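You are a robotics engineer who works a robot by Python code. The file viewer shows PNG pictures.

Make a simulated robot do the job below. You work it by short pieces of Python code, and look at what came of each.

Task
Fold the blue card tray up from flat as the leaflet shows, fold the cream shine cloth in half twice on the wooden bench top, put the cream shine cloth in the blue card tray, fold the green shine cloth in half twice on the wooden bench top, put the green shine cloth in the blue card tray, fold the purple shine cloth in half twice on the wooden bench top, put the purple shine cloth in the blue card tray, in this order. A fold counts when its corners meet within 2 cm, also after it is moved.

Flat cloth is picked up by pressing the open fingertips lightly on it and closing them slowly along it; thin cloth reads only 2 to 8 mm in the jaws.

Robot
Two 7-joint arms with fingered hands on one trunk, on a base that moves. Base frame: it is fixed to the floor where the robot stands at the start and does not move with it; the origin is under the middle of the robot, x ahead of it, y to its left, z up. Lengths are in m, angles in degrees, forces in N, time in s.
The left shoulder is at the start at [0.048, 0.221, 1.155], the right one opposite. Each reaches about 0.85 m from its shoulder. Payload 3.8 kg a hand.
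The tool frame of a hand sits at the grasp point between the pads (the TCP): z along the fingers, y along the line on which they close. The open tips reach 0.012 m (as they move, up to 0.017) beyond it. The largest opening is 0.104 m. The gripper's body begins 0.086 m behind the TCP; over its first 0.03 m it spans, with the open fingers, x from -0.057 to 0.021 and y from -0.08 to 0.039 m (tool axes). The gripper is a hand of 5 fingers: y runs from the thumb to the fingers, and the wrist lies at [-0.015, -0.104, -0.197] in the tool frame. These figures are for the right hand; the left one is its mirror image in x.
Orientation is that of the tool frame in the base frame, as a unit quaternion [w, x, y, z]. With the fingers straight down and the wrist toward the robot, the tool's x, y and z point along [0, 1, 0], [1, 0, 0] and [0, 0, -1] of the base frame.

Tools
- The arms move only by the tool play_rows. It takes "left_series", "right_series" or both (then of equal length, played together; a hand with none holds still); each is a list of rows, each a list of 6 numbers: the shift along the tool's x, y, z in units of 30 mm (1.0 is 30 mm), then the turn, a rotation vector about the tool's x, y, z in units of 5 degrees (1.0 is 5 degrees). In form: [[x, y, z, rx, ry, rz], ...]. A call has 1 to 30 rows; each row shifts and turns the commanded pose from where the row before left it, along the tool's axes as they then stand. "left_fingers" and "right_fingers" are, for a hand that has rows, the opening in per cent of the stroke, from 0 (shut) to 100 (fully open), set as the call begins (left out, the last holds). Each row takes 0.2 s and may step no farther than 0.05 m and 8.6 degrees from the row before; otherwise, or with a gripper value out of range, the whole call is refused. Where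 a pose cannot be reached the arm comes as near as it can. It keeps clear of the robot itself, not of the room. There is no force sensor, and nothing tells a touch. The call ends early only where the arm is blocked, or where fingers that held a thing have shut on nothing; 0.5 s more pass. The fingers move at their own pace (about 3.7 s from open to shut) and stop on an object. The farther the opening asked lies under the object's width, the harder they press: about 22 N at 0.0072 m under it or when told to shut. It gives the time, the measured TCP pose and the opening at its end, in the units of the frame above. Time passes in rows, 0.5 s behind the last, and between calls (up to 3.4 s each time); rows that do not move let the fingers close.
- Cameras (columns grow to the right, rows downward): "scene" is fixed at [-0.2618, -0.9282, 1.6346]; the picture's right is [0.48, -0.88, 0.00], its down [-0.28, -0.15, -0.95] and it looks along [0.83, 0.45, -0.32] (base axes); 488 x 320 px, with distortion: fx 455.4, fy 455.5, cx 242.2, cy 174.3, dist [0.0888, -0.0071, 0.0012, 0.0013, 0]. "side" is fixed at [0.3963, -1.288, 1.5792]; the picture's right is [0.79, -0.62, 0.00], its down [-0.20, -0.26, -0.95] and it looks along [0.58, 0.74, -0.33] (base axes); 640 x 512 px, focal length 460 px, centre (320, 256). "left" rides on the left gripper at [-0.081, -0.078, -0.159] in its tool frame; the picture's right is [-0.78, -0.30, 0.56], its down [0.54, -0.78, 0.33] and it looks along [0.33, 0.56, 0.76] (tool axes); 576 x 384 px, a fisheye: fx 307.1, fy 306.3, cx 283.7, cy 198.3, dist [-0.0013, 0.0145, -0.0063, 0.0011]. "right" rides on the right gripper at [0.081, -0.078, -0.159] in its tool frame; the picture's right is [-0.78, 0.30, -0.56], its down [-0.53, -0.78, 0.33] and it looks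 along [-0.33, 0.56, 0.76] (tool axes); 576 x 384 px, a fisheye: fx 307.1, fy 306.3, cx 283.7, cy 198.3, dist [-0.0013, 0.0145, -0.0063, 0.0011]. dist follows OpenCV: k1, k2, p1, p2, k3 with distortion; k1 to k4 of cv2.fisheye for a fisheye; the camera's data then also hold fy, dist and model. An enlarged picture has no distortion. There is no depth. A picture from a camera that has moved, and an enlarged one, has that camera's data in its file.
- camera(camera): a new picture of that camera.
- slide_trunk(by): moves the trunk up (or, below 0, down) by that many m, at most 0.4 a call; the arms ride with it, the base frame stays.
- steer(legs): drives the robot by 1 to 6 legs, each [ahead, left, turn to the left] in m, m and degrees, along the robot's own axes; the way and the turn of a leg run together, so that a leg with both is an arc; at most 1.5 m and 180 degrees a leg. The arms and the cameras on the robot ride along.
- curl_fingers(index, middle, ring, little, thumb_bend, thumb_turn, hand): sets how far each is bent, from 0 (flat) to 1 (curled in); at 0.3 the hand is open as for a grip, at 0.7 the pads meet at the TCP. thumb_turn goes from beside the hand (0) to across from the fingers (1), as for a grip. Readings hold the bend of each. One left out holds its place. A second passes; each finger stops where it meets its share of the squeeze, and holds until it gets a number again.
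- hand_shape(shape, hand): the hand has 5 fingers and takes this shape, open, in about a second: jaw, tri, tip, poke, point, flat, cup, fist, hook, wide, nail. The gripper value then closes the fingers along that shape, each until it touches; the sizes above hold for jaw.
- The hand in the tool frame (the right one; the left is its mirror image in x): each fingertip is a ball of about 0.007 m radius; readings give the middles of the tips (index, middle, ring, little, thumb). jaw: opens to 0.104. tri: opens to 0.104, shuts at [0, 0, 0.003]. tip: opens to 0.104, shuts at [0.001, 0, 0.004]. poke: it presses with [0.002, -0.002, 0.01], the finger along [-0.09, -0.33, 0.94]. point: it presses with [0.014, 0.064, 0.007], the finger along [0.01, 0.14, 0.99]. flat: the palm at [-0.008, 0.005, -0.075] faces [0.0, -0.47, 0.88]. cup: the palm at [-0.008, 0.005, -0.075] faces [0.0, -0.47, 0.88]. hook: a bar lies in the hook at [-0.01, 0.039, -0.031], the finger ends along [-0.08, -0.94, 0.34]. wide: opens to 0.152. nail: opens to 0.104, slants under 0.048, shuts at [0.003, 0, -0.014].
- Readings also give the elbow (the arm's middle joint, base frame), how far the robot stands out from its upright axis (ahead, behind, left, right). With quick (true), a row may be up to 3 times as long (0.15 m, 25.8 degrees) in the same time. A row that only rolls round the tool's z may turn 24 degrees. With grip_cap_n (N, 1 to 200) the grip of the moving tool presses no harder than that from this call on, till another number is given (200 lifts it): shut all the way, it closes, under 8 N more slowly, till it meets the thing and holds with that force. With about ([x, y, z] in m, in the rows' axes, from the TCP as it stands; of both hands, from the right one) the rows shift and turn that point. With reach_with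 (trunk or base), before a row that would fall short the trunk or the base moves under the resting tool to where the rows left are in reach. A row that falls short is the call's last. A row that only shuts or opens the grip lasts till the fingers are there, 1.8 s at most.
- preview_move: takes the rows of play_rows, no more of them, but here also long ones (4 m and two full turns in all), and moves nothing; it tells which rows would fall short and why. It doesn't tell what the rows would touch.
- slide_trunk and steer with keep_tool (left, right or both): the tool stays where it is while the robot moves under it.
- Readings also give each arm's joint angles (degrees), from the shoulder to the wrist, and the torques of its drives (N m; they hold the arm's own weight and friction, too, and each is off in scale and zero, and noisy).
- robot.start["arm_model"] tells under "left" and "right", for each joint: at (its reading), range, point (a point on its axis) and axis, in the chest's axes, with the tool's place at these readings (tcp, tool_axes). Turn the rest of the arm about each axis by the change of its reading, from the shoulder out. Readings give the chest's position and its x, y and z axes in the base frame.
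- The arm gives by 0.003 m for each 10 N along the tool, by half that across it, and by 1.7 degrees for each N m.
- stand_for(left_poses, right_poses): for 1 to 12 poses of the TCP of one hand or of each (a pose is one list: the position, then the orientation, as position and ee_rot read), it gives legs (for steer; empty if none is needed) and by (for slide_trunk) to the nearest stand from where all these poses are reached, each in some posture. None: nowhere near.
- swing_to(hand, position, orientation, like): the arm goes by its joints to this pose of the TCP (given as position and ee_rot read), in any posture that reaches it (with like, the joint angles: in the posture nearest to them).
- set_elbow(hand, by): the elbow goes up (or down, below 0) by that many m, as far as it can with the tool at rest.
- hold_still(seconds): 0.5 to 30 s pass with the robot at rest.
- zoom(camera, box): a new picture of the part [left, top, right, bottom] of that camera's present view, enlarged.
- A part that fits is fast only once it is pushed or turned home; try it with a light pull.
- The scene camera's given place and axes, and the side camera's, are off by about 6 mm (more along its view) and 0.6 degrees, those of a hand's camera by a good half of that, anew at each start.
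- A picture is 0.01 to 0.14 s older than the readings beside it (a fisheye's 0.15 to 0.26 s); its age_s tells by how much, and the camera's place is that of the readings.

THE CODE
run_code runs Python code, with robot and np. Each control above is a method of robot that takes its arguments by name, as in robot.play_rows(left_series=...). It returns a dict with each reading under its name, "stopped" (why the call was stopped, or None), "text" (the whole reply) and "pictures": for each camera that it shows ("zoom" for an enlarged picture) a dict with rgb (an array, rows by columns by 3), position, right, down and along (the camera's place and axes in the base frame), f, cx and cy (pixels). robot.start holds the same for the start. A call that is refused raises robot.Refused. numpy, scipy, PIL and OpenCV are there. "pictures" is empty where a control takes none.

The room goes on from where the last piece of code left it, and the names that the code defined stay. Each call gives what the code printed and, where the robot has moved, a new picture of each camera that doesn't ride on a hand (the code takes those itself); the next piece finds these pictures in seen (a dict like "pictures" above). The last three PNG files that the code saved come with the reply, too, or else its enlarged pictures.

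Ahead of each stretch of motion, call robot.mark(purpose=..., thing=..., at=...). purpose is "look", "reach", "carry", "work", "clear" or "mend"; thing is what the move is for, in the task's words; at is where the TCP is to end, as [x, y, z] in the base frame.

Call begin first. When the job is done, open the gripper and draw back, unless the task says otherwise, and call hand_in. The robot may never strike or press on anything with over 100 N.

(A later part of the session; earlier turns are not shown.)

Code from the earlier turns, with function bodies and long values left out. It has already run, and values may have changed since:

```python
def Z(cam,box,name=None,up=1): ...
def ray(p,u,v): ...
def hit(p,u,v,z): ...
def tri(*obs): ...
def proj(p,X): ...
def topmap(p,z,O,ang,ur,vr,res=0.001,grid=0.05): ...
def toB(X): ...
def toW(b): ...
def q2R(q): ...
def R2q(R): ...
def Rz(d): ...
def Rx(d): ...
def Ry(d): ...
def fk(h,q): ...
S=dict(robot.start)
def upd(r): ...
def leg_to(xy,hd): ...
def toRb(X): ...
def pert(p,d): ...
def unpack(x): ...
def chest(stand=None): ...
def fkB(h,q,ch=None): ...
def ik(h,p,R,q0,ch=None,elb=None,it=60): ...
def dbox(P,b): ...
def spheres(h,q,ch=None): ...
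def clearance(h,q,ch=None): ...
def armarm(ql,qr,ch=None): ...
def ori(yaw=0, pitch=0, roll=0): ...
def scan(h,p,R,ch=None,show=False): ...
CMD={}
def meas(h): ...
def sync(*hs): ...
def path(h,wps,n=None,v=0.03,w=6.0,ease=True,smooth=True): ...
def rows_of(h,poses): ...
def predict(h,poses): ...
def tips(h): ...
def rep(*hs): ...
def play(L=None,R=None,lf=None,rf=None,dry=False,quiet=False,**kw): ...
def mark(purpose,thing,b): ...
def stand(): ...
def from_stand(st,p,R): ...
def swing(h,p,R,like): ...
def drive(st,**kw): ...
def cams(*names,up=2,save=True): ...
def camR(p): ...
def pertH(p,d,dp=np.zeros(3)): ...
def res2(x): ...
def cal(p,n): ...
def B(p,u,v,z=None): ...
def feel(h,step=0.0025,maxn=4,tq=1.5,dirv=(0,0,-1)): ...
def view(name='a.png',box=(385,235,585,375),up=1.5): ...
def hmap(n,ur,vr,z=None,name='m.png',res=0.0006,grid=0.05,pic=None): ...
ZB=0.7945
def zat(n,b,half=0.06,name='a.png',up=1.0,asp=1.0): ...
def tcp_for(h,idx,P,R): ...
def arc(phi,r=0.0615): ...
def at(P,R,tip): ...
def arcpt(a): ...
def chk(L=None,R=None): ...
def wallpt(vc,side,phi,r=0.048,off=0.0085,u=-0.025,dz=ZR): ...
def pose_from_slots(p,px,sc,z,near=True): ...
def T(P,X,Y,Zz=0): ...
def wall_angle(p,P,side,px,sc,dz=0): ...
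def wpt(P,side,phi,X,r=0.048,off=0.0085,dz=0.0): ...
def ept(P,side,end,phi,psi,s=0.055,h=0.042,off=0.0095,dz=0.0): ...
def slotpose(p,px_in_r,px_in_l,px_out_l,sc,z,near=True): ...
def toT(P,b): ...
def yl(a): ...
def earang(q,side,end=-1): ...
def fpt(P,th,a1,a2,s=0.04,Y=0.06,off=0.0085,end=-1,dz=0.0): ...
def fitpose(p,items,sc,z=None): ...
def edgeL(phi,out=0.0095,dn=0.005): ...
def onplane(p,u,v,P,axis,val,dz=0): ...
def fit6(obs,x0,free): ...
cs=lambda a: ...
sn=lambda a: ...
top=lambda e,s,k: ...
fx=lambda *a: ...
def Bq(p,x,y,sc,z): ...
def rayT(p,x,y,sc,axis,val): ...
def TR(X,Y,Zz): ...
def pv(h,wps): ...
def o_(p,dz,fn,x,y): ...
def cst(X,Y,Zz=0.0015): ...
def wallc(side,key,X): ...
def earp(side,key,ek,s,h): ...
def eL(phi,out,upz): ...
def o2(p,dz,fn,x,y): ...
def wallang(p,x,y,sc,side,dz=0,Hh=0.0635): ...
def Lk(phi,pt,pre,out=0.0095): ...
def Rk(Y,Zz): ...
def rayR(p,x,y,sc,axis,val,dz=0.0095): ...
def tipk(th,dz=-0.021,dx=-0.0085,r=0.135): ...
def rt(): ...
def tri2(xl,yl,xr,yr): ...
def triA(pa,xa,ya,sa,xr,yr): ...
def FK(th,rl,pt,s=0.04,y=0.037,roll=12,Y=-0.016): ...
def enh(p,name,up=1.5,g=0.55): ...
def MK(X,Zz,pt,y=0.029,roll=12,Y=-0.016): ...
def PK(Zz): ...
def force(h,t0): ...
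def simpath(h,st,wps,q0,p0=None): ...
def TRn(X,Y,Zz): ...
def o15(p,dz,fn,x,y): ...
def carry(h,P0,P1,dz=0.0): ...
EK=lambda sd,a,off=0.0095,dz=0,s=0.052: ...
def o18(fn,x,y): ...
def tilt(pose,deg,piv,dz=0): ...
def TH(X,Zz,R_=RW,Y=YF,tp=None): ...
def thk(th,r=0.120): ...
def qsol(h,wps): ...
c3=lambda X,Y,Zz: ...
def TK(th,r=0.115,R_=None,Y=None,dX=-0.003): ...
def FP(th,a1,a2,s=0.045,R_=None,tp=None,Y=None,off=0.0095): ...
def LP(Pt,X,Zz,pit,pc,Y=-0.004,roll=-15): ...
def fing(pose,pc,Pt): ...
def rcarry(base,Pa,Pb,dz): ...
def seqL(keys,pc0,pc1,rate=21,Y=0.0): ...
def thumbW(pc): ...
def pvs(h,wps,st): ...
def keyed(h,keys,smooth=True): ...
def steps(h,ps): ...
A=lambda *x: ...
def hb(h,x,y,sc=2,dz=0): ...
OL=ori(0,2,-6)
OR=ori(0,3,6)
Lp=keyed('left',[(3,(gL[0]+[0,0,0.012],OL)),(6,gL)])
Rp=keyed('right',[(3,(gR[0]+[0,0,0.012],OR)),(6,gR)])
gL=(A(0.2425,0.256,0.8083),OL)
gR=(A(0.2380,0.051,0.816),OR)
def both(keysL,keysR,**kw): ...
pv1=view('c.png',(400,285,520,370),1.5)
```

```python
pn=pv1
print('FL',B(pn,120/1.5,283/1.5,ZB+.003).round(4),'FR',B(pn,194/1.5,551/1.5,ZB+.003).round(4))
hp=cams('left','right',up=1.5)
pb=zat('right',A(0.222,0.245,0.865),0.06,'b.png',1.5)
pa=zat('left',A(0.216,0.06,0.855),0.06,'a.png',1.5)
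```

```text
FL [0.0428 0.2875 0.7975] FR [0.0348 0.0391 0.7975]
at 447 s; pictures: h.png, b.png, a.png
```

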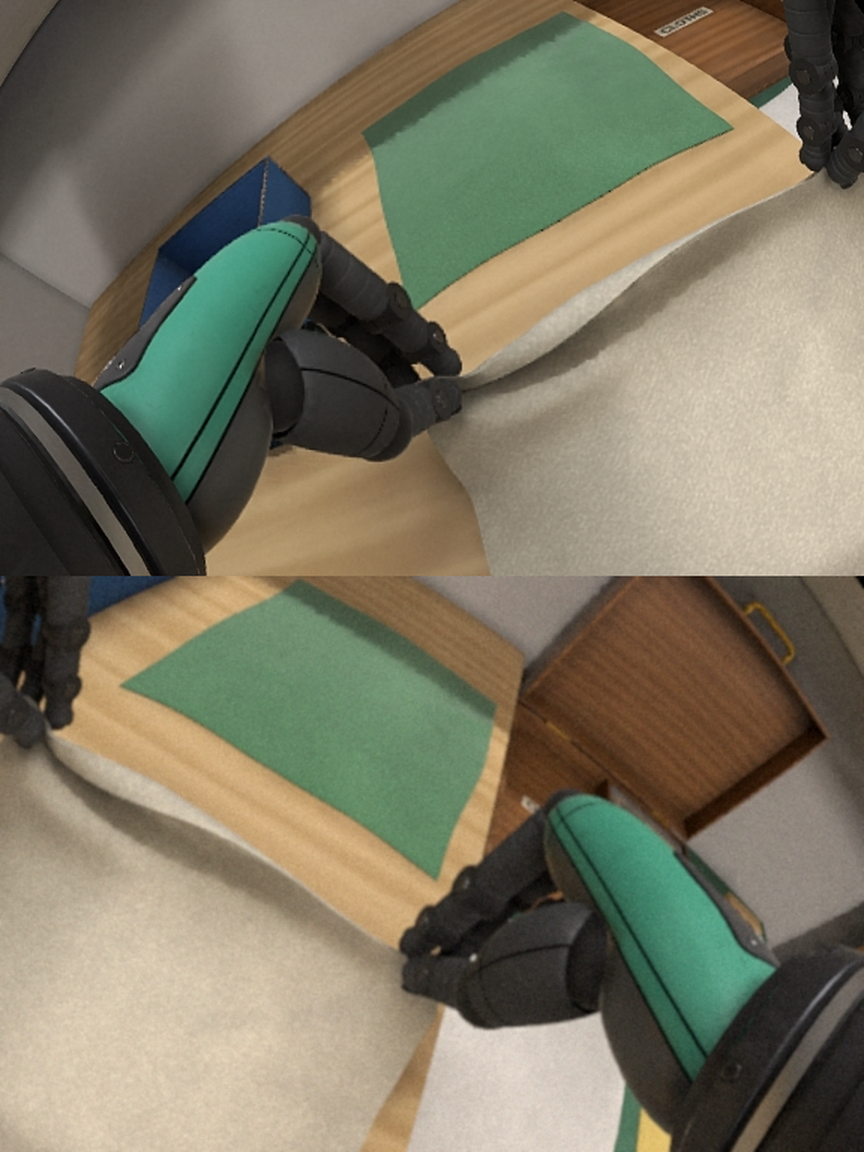

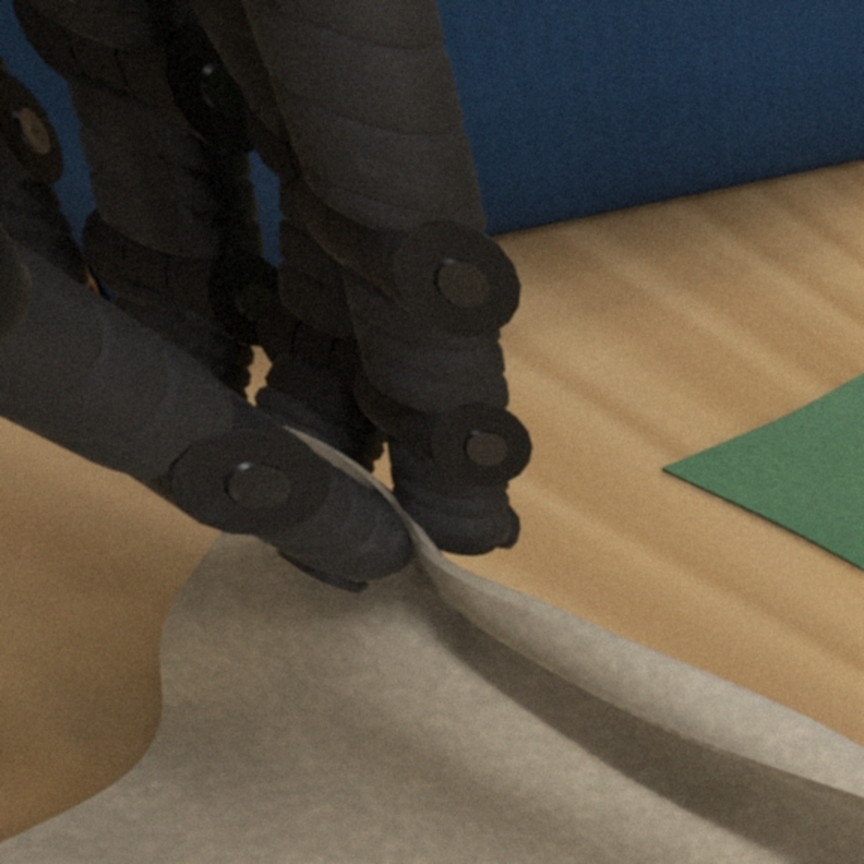

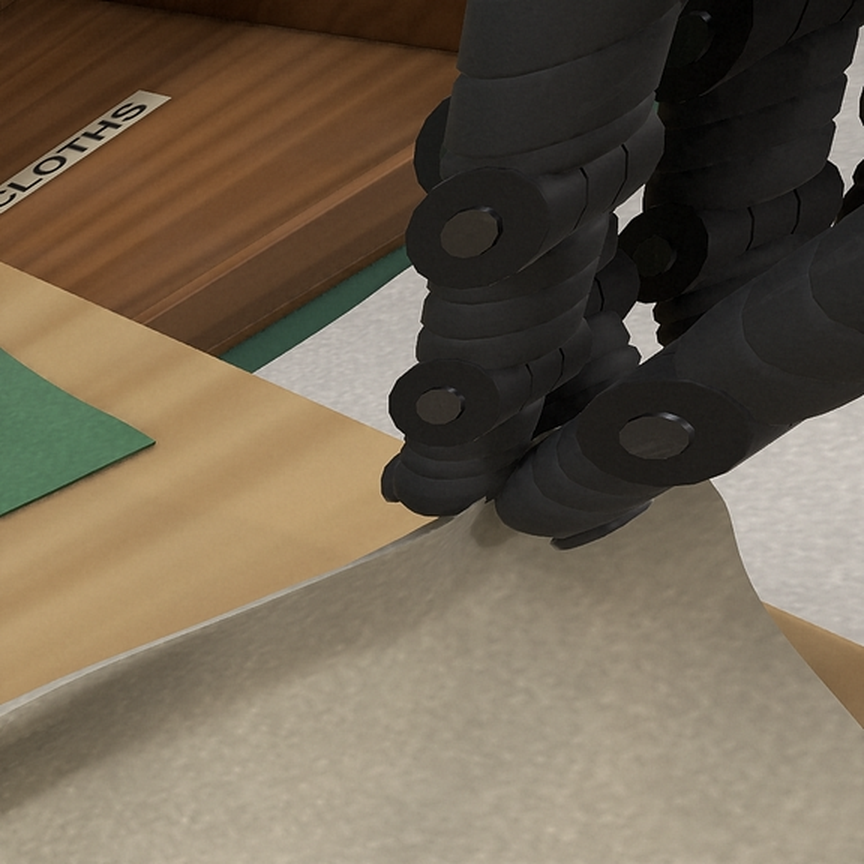

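```python
def pin(h):
    f=np.array(S[h+'_fingertips']);return (f[4]+(f[0]+f[1])/2)/2
ZT={'left':0.7995,'right':0.807}   # ball centre on the cloth is ZT+0.007
def PP(h,u,v,hgt,pit,roll=None,yaw=0,tp=None):
    R_=ori(yaw,pit,(6 if h=='right' else -6) if roll is None else roll);return at(A(u,v,ZT[h]+0.007+hgt),R_,pin(h) if tp is None else tp)
print(pin('left'),pin('right'))
kL=[(4,PP('left',0.165,0.259,0.080,11)),(8,PP('left',0.105,0.262,0.062,16)),(12,PP('left',0.063,0.263,0.026,20)),(15,PP('left',0.052,0.263,0.010,22))]
kR=[(4,PP('right',0.162,0.054,0.070,11)),(8,PP('right',0.110,0.0565,0.056,16)),(12,PP('right',0.074,0.0575,0.025,20)),(15,PP('right',0.064,0.0575,0.010,22))]
t=robot.preview_move(left_series=rows_of('left',[k[1] for k in kL]),right_series=rows_of('right',[k[1] for k in kR]))['text'];print(t[:200])
if t.startswith('every'):
    mark('work','cream shine cloth: first fold',kL[-1][1][0]);both(kL,kR)
pv1=view('c.png',(395,290,495,370),2)
hp=cams('left','right',up=1.5)
```

```text
[-0.0001 -0.0032  0.003 ] [-0.0011 -0.0027  0.0041]
every row is in reach
left fingertips at the last pose, as now bent (base frame): [[1.662, -0.308, 0.819], [1.671, -0.291, 0.818], [1.682, -0.277, 0.818], [1.69, -0.264, 0.829], [1.656, -0.295, 0.815]
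(np.float64(0.0187), np.float64(1.5)) (np.float64(0.0172), np.float64(1.5))
 chk left err 0.0001 (0.051, 'elb', 'shirts') [  7.  29. -68. 123. -41. -73.  77.] [-0.23   0.608  0.95 ]
 chk right err 0.0 (0.078, 'palm2', 'bench') [ 10.  79. -64. 136. -35. -54. 109.] [-0.226 -0.233  1.138]
 armarm (0.023, 'cam', 'cam')
left p [0.0527 0.263  0.8211] err mm [-1.1 -0.4  0.7] rot [-0.   0.1 -0.1] gap 0.0 q [7.3, 28.8, -67.6, 123.1, -41.1, -73.1, 77.1] elb [-0.231  0.607  0.951] (0.051, 'elb', 'shirts')
right p [0.0629 0.0582 0.8298] err mm [-2.1 -0.   0.9] rot [-0.   0.2 -0.2] gap 0.0 q [8.1, 79.1, -63.1, 136.4, -35.0, -54.5, 108.5] elb [-0.228 -0.233  1.139] (0.078, 'palm2', 'bench')
at 451 s; pictures: scene, side, c.png, h.png
```

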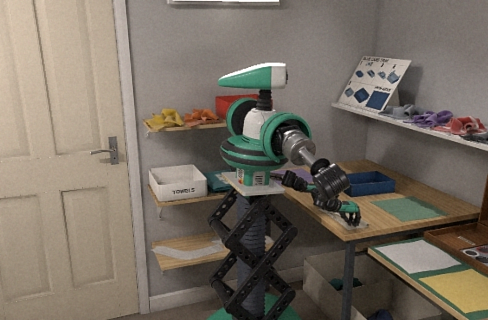

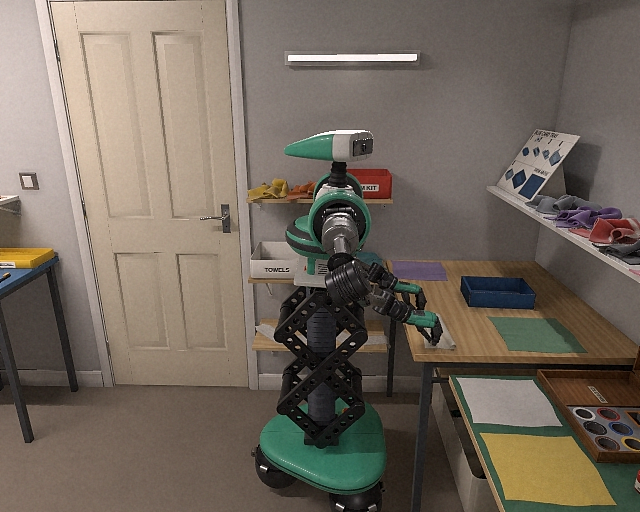

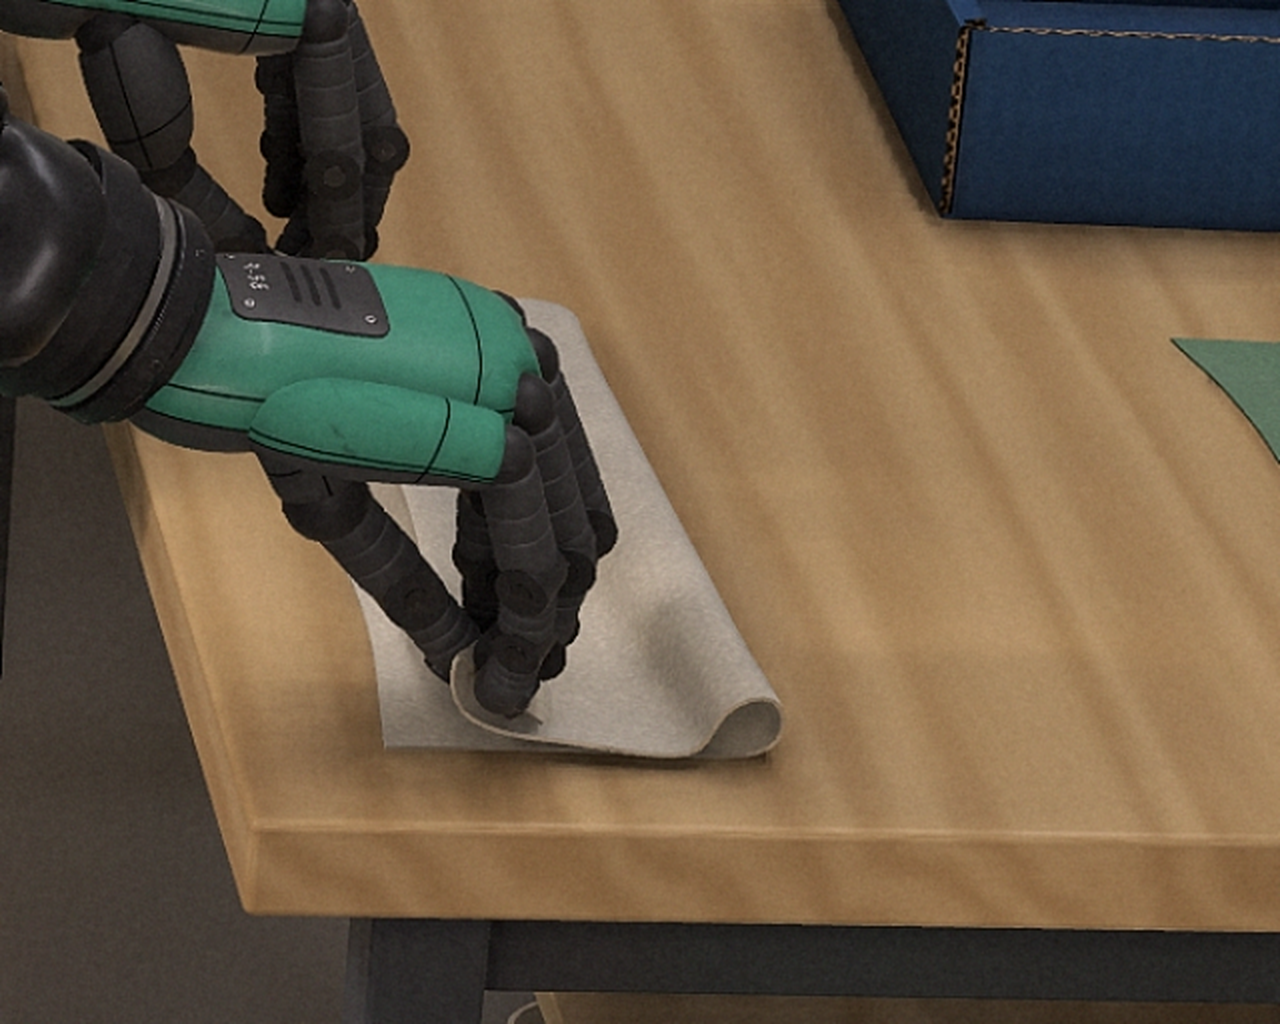

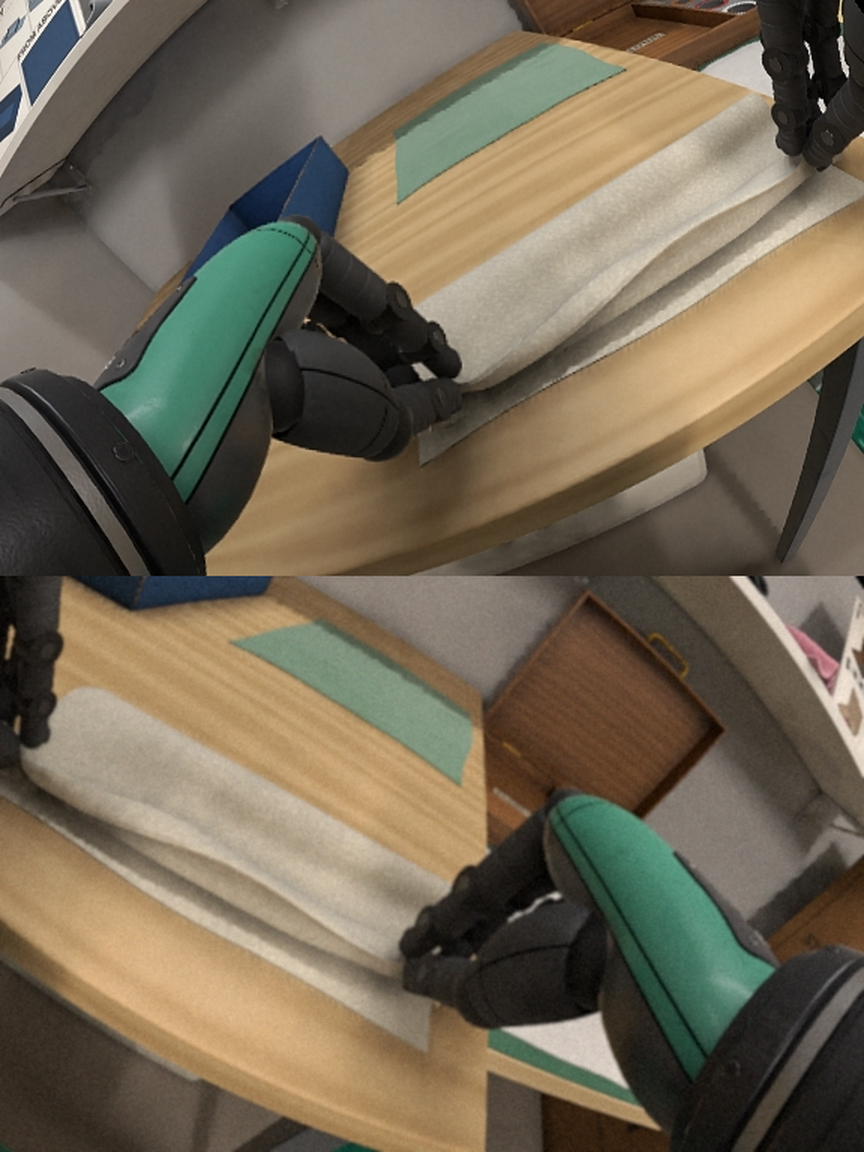

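```python
def sb(p,x,y,sc=2,z=0.003): return B(p,x/sc,y/sc,ZB+z).round(4)
print('FR',sb(pv1,384,746),'loopR',sb(pv1,782,722,z=0.010),'loopL',sb(pv1,582,325,z=0.012),'loop mid',sb(pv1,670,500,z=0.013))
print('FL (left cam)',hb('left',421,465,1.5),'FR',hb('left',880,185,1.5),'FR (right cam)',hb('right',427,1051,1.5))
print('loop top, left cam',hb('left',425,300,1.5,0.012),hb('left',752,93,1.5,0.012))
print('right cam',hb('right',110,690,1.5,0.012),hb('right',445,882,1.5,0.012))
Z('scene',[300,185,390,245],'a.png',1.5)
```

```text
FR [0.0373 0.0398 0.7975] loopR [0.1391 0.0431 0.8045] loopL [0.1341 0.2677 0.8065] loop mid [0.1355 0.1577 0.8075]
FL (left cam) [0.032  0.2845 0.7975] FR [0.0353 0.0332 0.7975] FR (right cam) [0.0333 0.0383 0.807 ]
loop top, left cam [0.1269 0.2635 0.8095] [0.1407 0.0248 0.8095]
right cam [0.1252 0.2613 0.819 ] [0.1321 0.0463 0.819 ]
at 451 s; pictures: a.png
```

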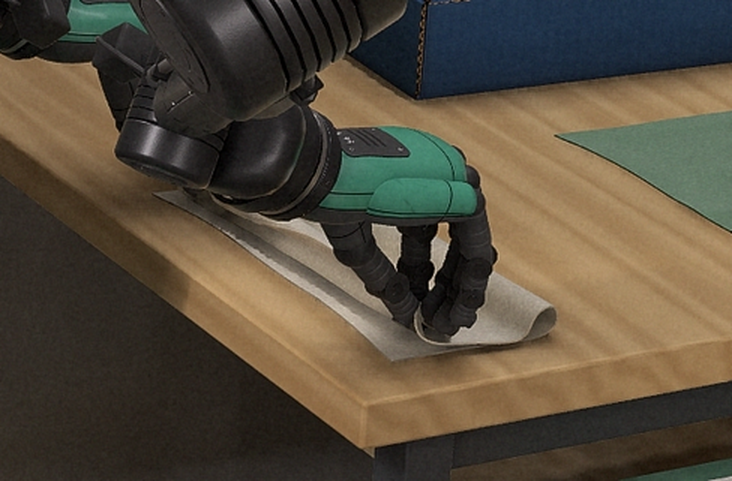

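```python
def rv(p,x,y,v,sc=2,axis=1):
    a=toB(p['position']);b=B(p,x/sc,y/sc,ZB);d=b-a;return a+d*(v-a[axis])/d[axis]
pts=[(384,746),(690,760),(760,757),(780,738),(780,712),(762,697),(735,705),(715,728),(700,750),(660,756),(580,748),(500,732),(465,712),(452,685),(455,660),(470,645)]
Q=np.array([rv(pv1,x,y,0.039) for x,y in pts]);s=np.r_[0,np.cumsum(np.linalg.norm(np.diff(Q,axis=0),axis=1))]
print(np.c_[Q[:,0],Q[:,2]-ZB,s].round(4))
pa=zat('right',A(0.075,0.26,0.82),0.06,'a.png',1.5);enh(pa,'a.png',1.5,0.8)
pb=zat('left',A(0.07,0.24,0.815),0.06,'b.png',1.5);enh(pb,'b.png',1.5,0.8)
print(tips('left').round(4),tips('right').round(4))
```

```text
[[0.0372 0.0035 0.    ]
 [0.1155 0.0008 0.0784]
 [0.1333 0.002  0.0962]
 [0.1379 0.0077 0.1035]
 [0.1372 0.0152 0.1111]
 [0.1322 0.0195 0.1176]
 [0.1256 0.0171 0.1247]
 [0.1211 0.0103 0.1328]
 [0.1178 0.0038 0.1401]
 [0.1078 0.0019 0.1503]
 [0.0872 0.0038 0.171 ]
 [0.0665 0.0081 0.1922]
 [0.0571 0.0138 0.2031]
 [0.0532 0.0216 0.2118]
 [0.0535 0.0288 0.2191]
 [0.057  0.0332 0.2247]]
[[0.0592 0.2547 0.8194]
 [0.0544 0.2738 0.8184]
 [0.0547 0.2913 0.8189]
 [0.0516 0.3057 0.8293]
 [0.047  0.2609 0.8153]] [[0.0667 0.0656 0.8282]
 [0.0655 0.0478 0.8271]
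 [0.0633 0.0315 0.827 ]
 [0.0621 0.014  0.8376]
 [0.0571 0.0586 0.8233]]
at 451 s; pictures: a.png, b.png
```

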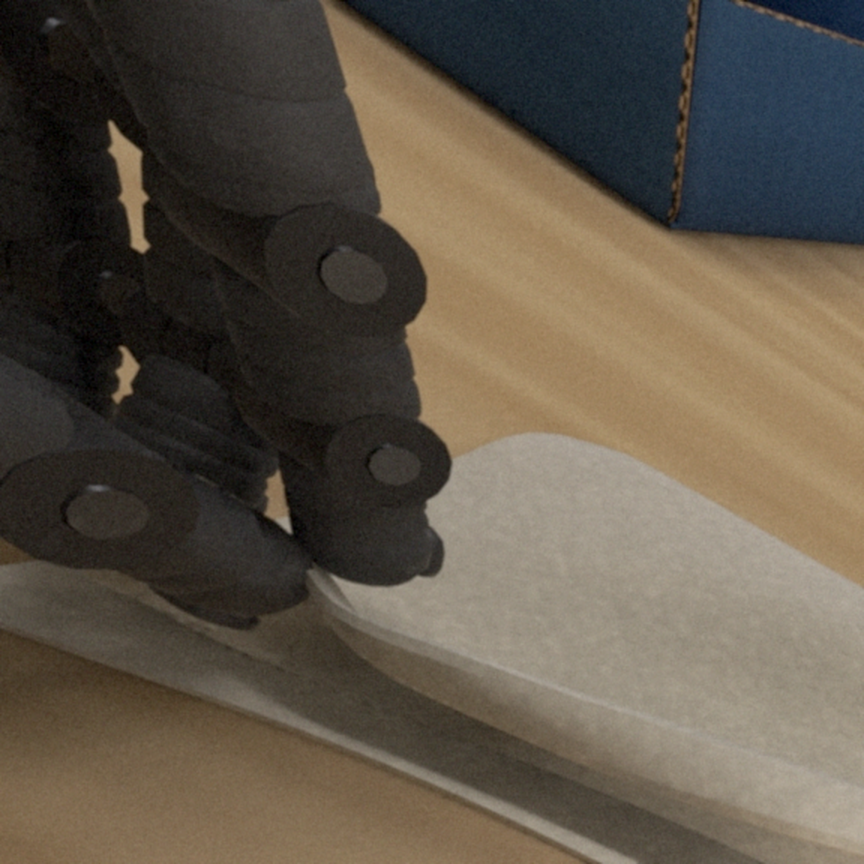

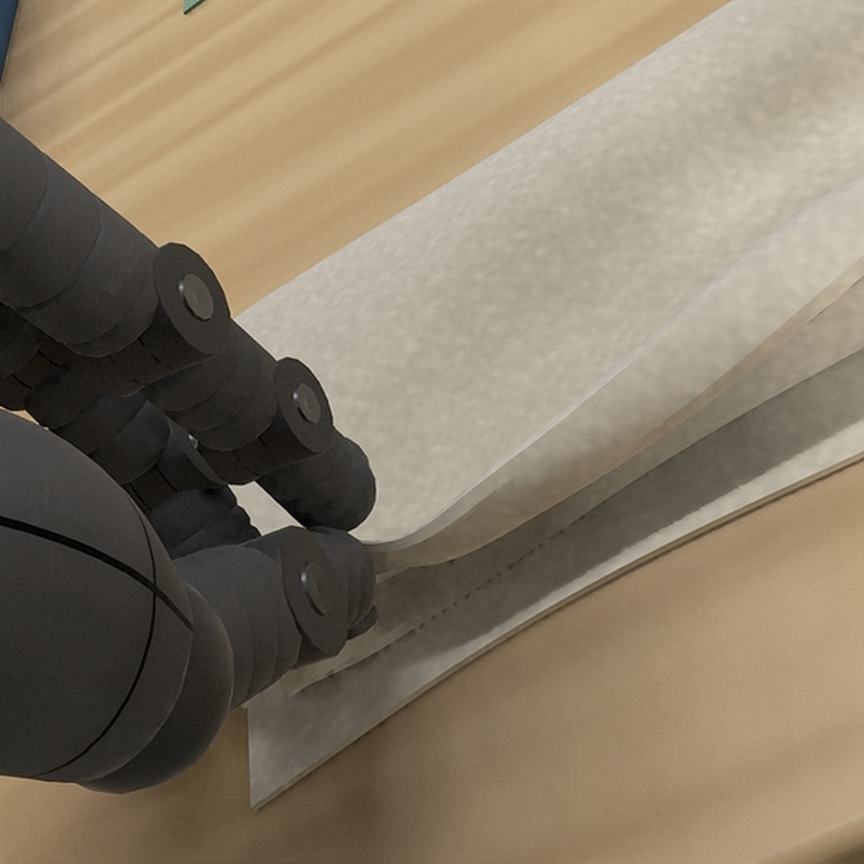

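```python
kL=[(3,PP('left',0.076,0.263,0.036,20)),(6,PP('left',0.104,0.263,0.064,17)),(8,PP('left',0.124,0.263,0.057,17)),(11,PP('left',0.109,0.263,0.038,19)),(14,PP('left',0.089,0.263,0.018,21)),(16,PP('left',0.078,0.263,0.007,22))]
kR=[(3,PP('right',0.087,0.0575,0.036,20)),(6,PP('right',0.113,0.0575,0.062,17)),(8,PP('right',0.131,0.0575,0.056,17)),(11,PP('right',0.116,0.0575,0.038,19)),(14,PP('right',0.096,0.0575,0.018,21)),(16,PP('right',0.085,0.0575,0.007,22))]
mark('mend','cream shine cloth: first fold',kL[-1][1][0]);both(kL,kR)
pv1=view('c.png',(395,290,495,370),2)
hp=cams('left','right',up=1.5)
```

```text
(np.float64(0.0149), np.float64(1.3)) (np.float64(0.0138), np.float64(1.3))
 chk left err 0.0 (0.051, 'elb', 'shirts') [  9.  27. -65. 120. -38. -70.  76.] [-0.22   0.602  0.95 ]
 chk right err 0.0 (0.074, 'palm2', 'bench') [ 10.  76. -61. 133. -32. -52. 106.] [-0.224 -0.229  1.126]
 armarm (0.024, 'cam', 'cam')
left p [0.0782 0.2632 0.8187] err mm [-0.6 -0.2  1.2] rot [-0.  -0.4  0.1] gap 0.0 q [8.5, 27.2, -64.7, 120.3, -38.9, -70.5, 75.7] elb [-0.223  0.6    0.948] (0.051, 'elb', 'shirts')
right p [0.0845 0.0585 0.8262] err mm [-1.8  0.5  0.9] rot [-0.   0.2 -0.1] gap 0.0 q [11.3, 76.7, -62.6, 133.5, -31.3, -52.4, 105.8] elb [-0.222 -0.23   1.128] (0.075, 'palm2', 'bench')
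at 454 s; pictures: scene, side, c.png, h.png
```

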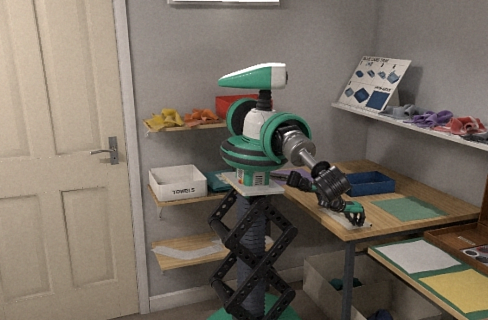

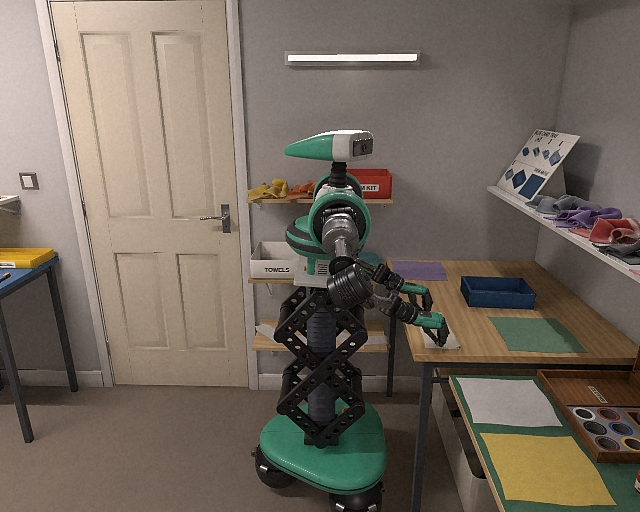

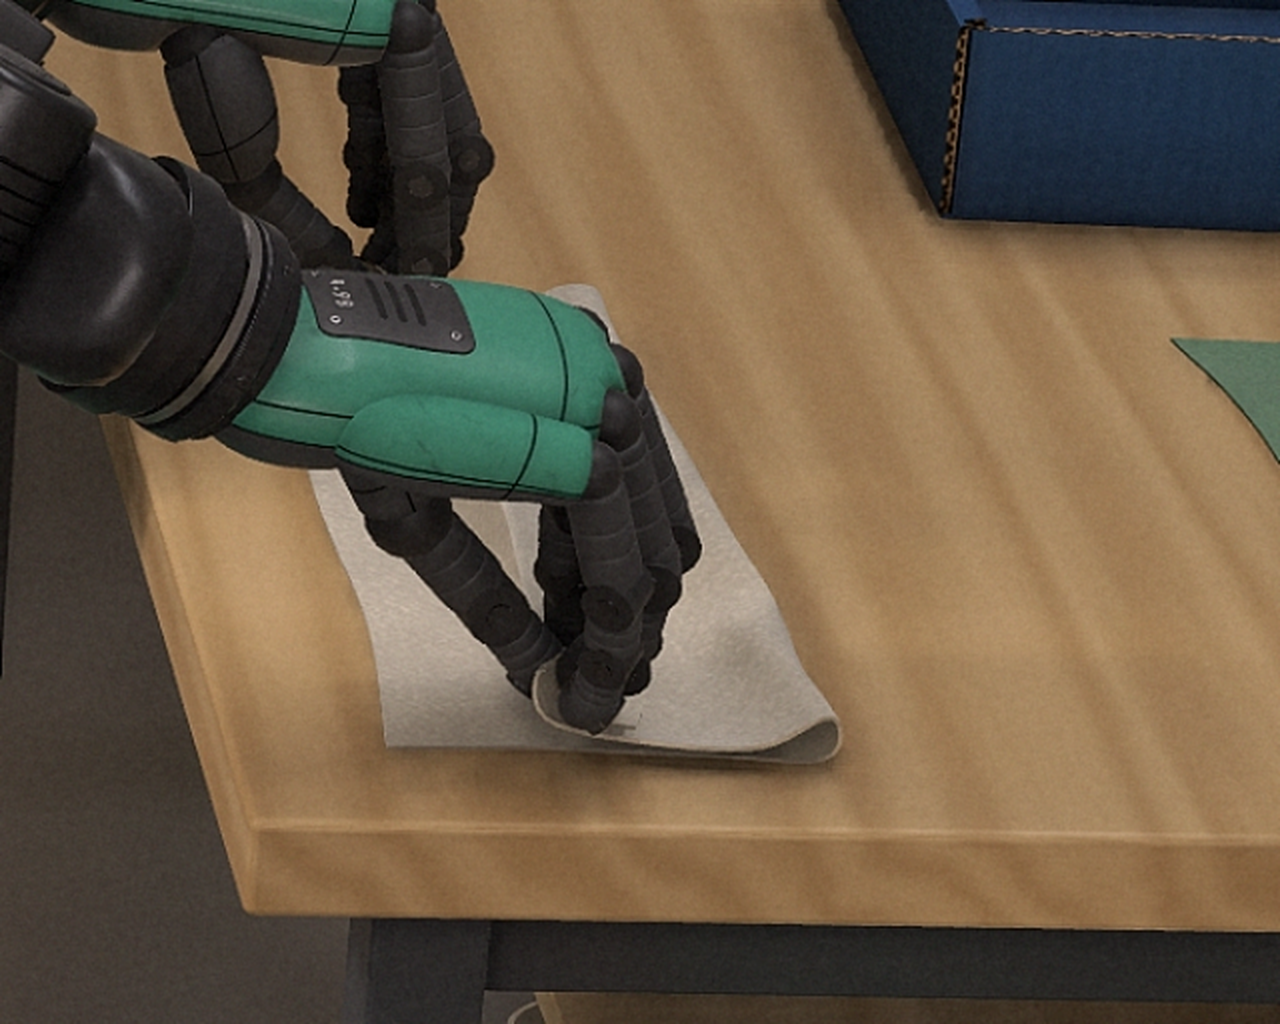

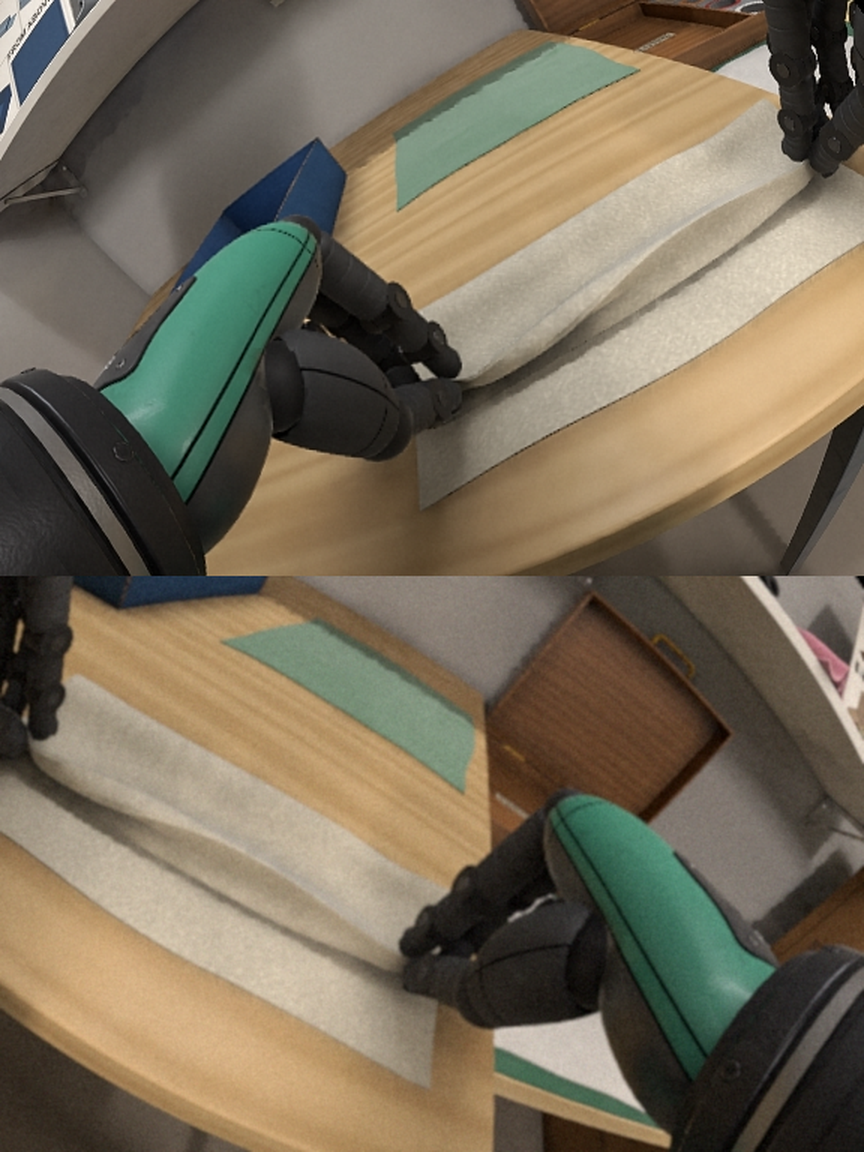

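```python
print('loopR',sb(pv1,842,738,z=0.008),'loopL',sb(pv1,601,297,z=0.012),sb(pv1,601,297,z=0.016),'mid',sb(pv1,765,585,z=0.012),sb(pv1,680,445,z=0.012))
print('FL (left cam)',hb('left',421,510,1.5),'FR (right cam)',hb('right',430,1087,1.5))
print('right cam loop',hb('right',80,676,1.5,0.012),hb('right',445,885,1.5,0.010),' left cam',hb('left',424,308,1.5,0.012),hb('left',763,99,1.5,0.010))
pa=zat('right',A(0.10,0.26,0.815),0.06,'a.png',1.5);enh(pa,'a.png',1.5,0.8)
Z('scene',[300,185,390,245],'b.png',1.5)
```

```text
loopR [0.1536 0.039  0.8025] loopL [0.1436 0.2865 0.8065] [0.1416 0.2783 0.8105] mid [0.1508 0.112  0.8065] [0.146  0.1925 0.8065]
FL (left cam) [0.0334 0.2854 0.7975] FR (right cam) [0.0369 0.0372 0.807 ]
right cam loop [0.1378 0.279  0.819 ] [0.1492 0.0475 0.817 ]  left cam [0.1429 0.2644 0.8095] [0.1552 0.0264 0.8075]
at 454 s; pictures: a.png, b.png
```

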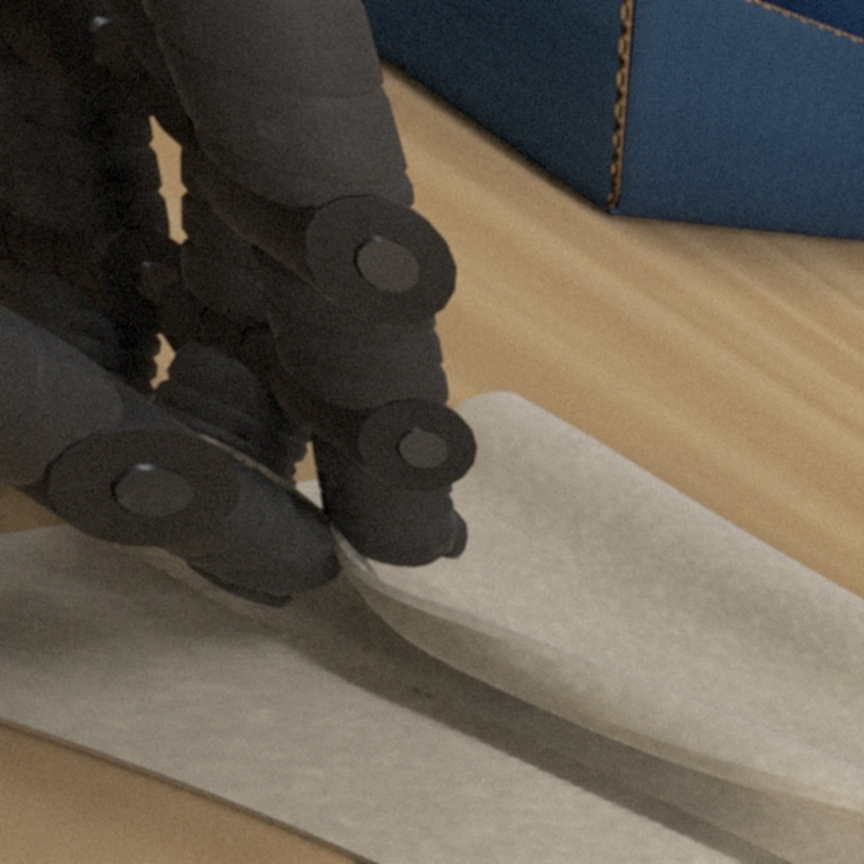

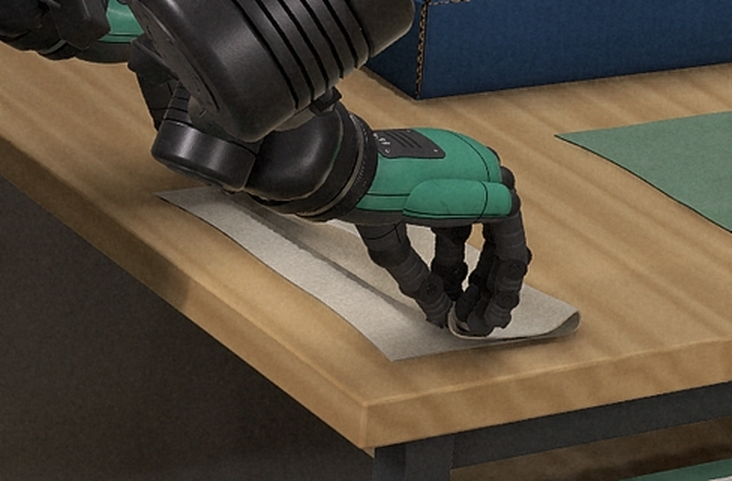

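```python
pL,RL_=CMD['left'];pR,RR_=CMD['right']
kL=[(3,(pL+[-0.003,0,0.003],ori(0,20,-6))),(5,(pL+[-0.008,0,0.008],ori(0,18,-6))),(9,(pL+[-0.02,0,0.045],ori(0,12,-6)))]
kR=[(3,(pR+[-0.003,0,0.003],ori(0,20,6))),(5,(pR+[-0.008,0,0.008],ori(0,18,6))),(9,(pR+[-0.02,0,0.045],ori(0,12,6)))]
mark('clear','cream shine cloth',kL[-1][1][0]);both(kL,kR,lf=22,rf=32)
pv1=view('c.png',(395,290,495,370),2)
hp=cams('left','right',up=1.5)
```

```text
(np.float64(0.0122), np.float64(1.9)) (np.float64(0.0122), np.float64(1.9))
 chk left err 0.0001 (0.051, 'elb', 'shirts') [ 10.  25. -61. 130. -24. -83.  64.] [-0.212  0.59   0.946]
 chk right err 0.0069 (0.075, 'palm2', 'bench') [ 17.  85. -59. 143.  -6. -53.  95.] [-0.221 -0.241  1.175]
 armarm (0.024, 'cam', 'cam')
NOT RUN
at 454 s; pictures: c.png, h.png
```

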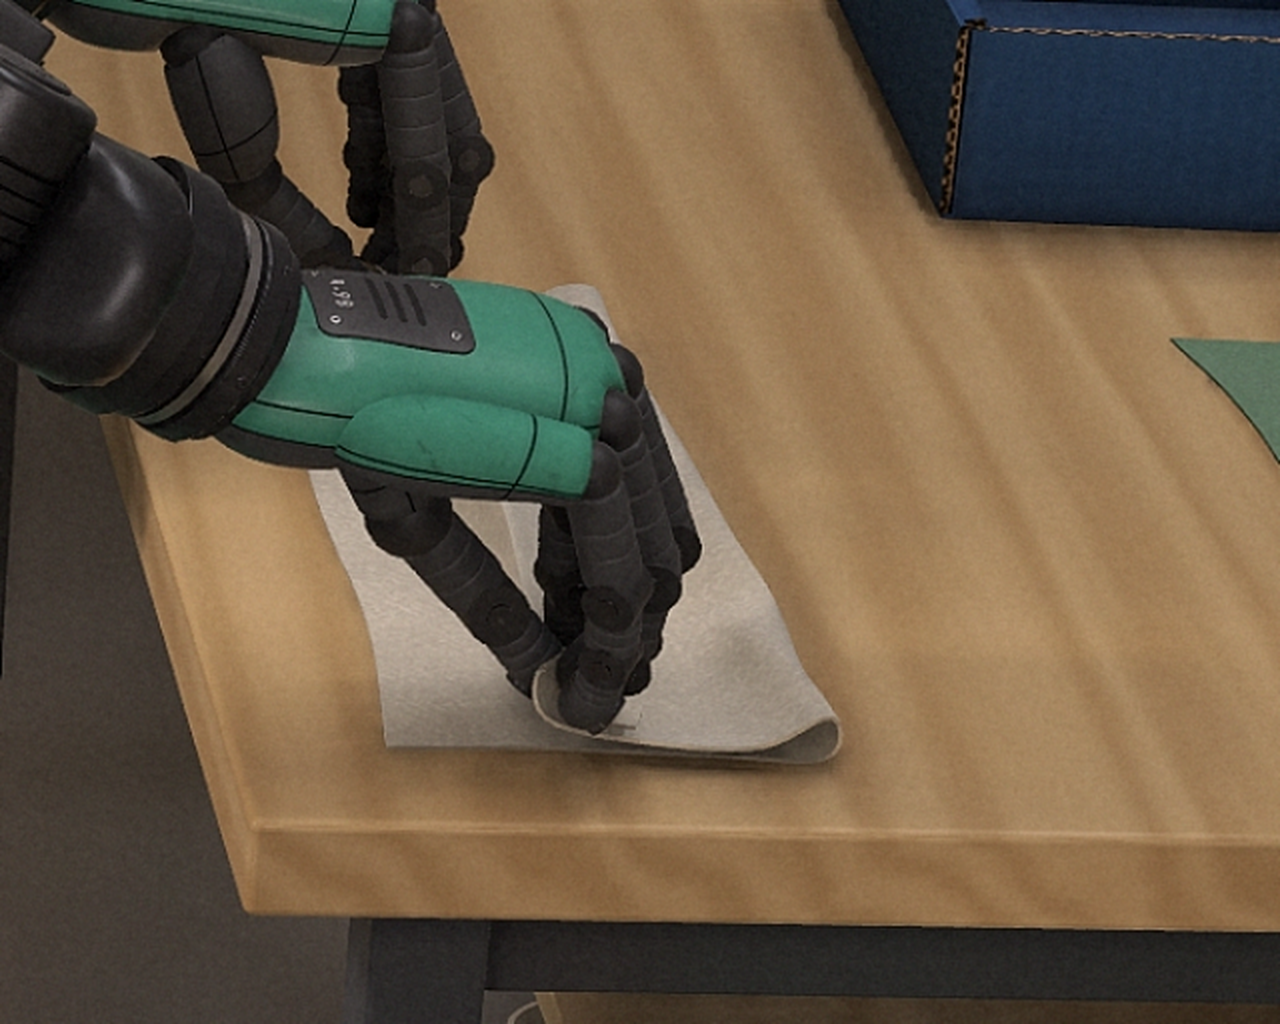

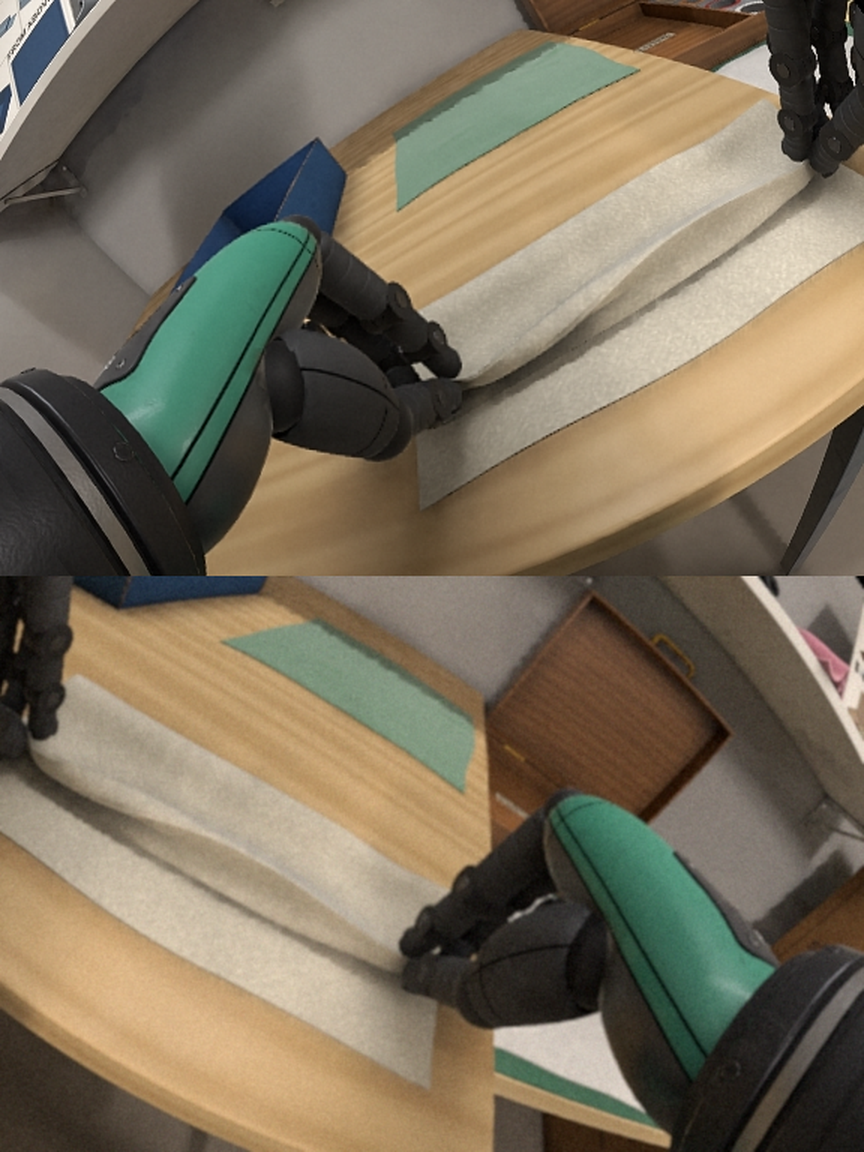

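```python
def both(keysL,keysR,**kw):
    Lp=keyed('left',keysL) if keysL else None;Rp=keyed('right',keysR) if keysR else None
    print(*[steps(h,p_) for h,p_ in(('left',Lp),('right',Rp)) if p_])
    if chk(L=Lp,R=Rp): return play(L=Lp,R=Rp,**kw)
    raise RuntimeError('NOT RUN')
kL=[(3,(pL+[-0.003,0,0.003],ori(0,20,-6))),(5,(pL+[-0.008,0,0.008],ori(0,18,-6))),(8,(pL+[-0.014,0,0.03],ori(0,14,-6)))]
kR=[(3,(pR+[-0.003,0,0.003],ori(0,20,6))),(5,(pR+[-0.008,0,0.008],ori(0,18,6))),(8,(pR+[-0.014,0,0.028],ori(0,15,6)))]
mark('clear','cream shine cloth',kL[-1][1][0]);both(kL,kR,lf=22,rf=32)
pv1=view('c.png',(395,290,495,370),2)
hp=cams('left','right',up=1.5)
```

```text
(np.float64(0.0096), np.float64(1.6)) (np.float64(0.0087), np.float64(1.2))
 chk left err 0.0001 (0.051, 'elb', 'shirts') [ 10.  26. -61. 127. -26. -79.  67.] [-0.215  0.594  0.947]
 chk right err 0.0 (0.075, 'palm2', 'bench') [ 15.  82. -61. 140. -15. -53.  98.] [-0.22  -0.238  1.159]
 armarm (0.024, 'cam', 'cam')
left p [0.0637 0.2637 0.8479] err mm [-1.1  0.4  0.4] rot [-0.1 -0.2 -0.4] gap 0.034 q [10.5, 26.4, -62.1, 127.5, -26.3, -79.4, 67.3] elb [-0.213  0.597  0.948] (0.052, 'elb', 'shirts')
right p [0.0708 0.0584 0.8535] err mm [-1.5  0.4  0.2] rot [-0.1 -0.1  0. ] gap 0.0333 q [14.6, 82.6, -60.3, 140.8, -15.1, -53.0, 98.5] elb [-0.221 -0.237  1.159] (0.106, 'palm2', 'bench')
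at 456 s; pictures: scene, side, c.png, h.png
```

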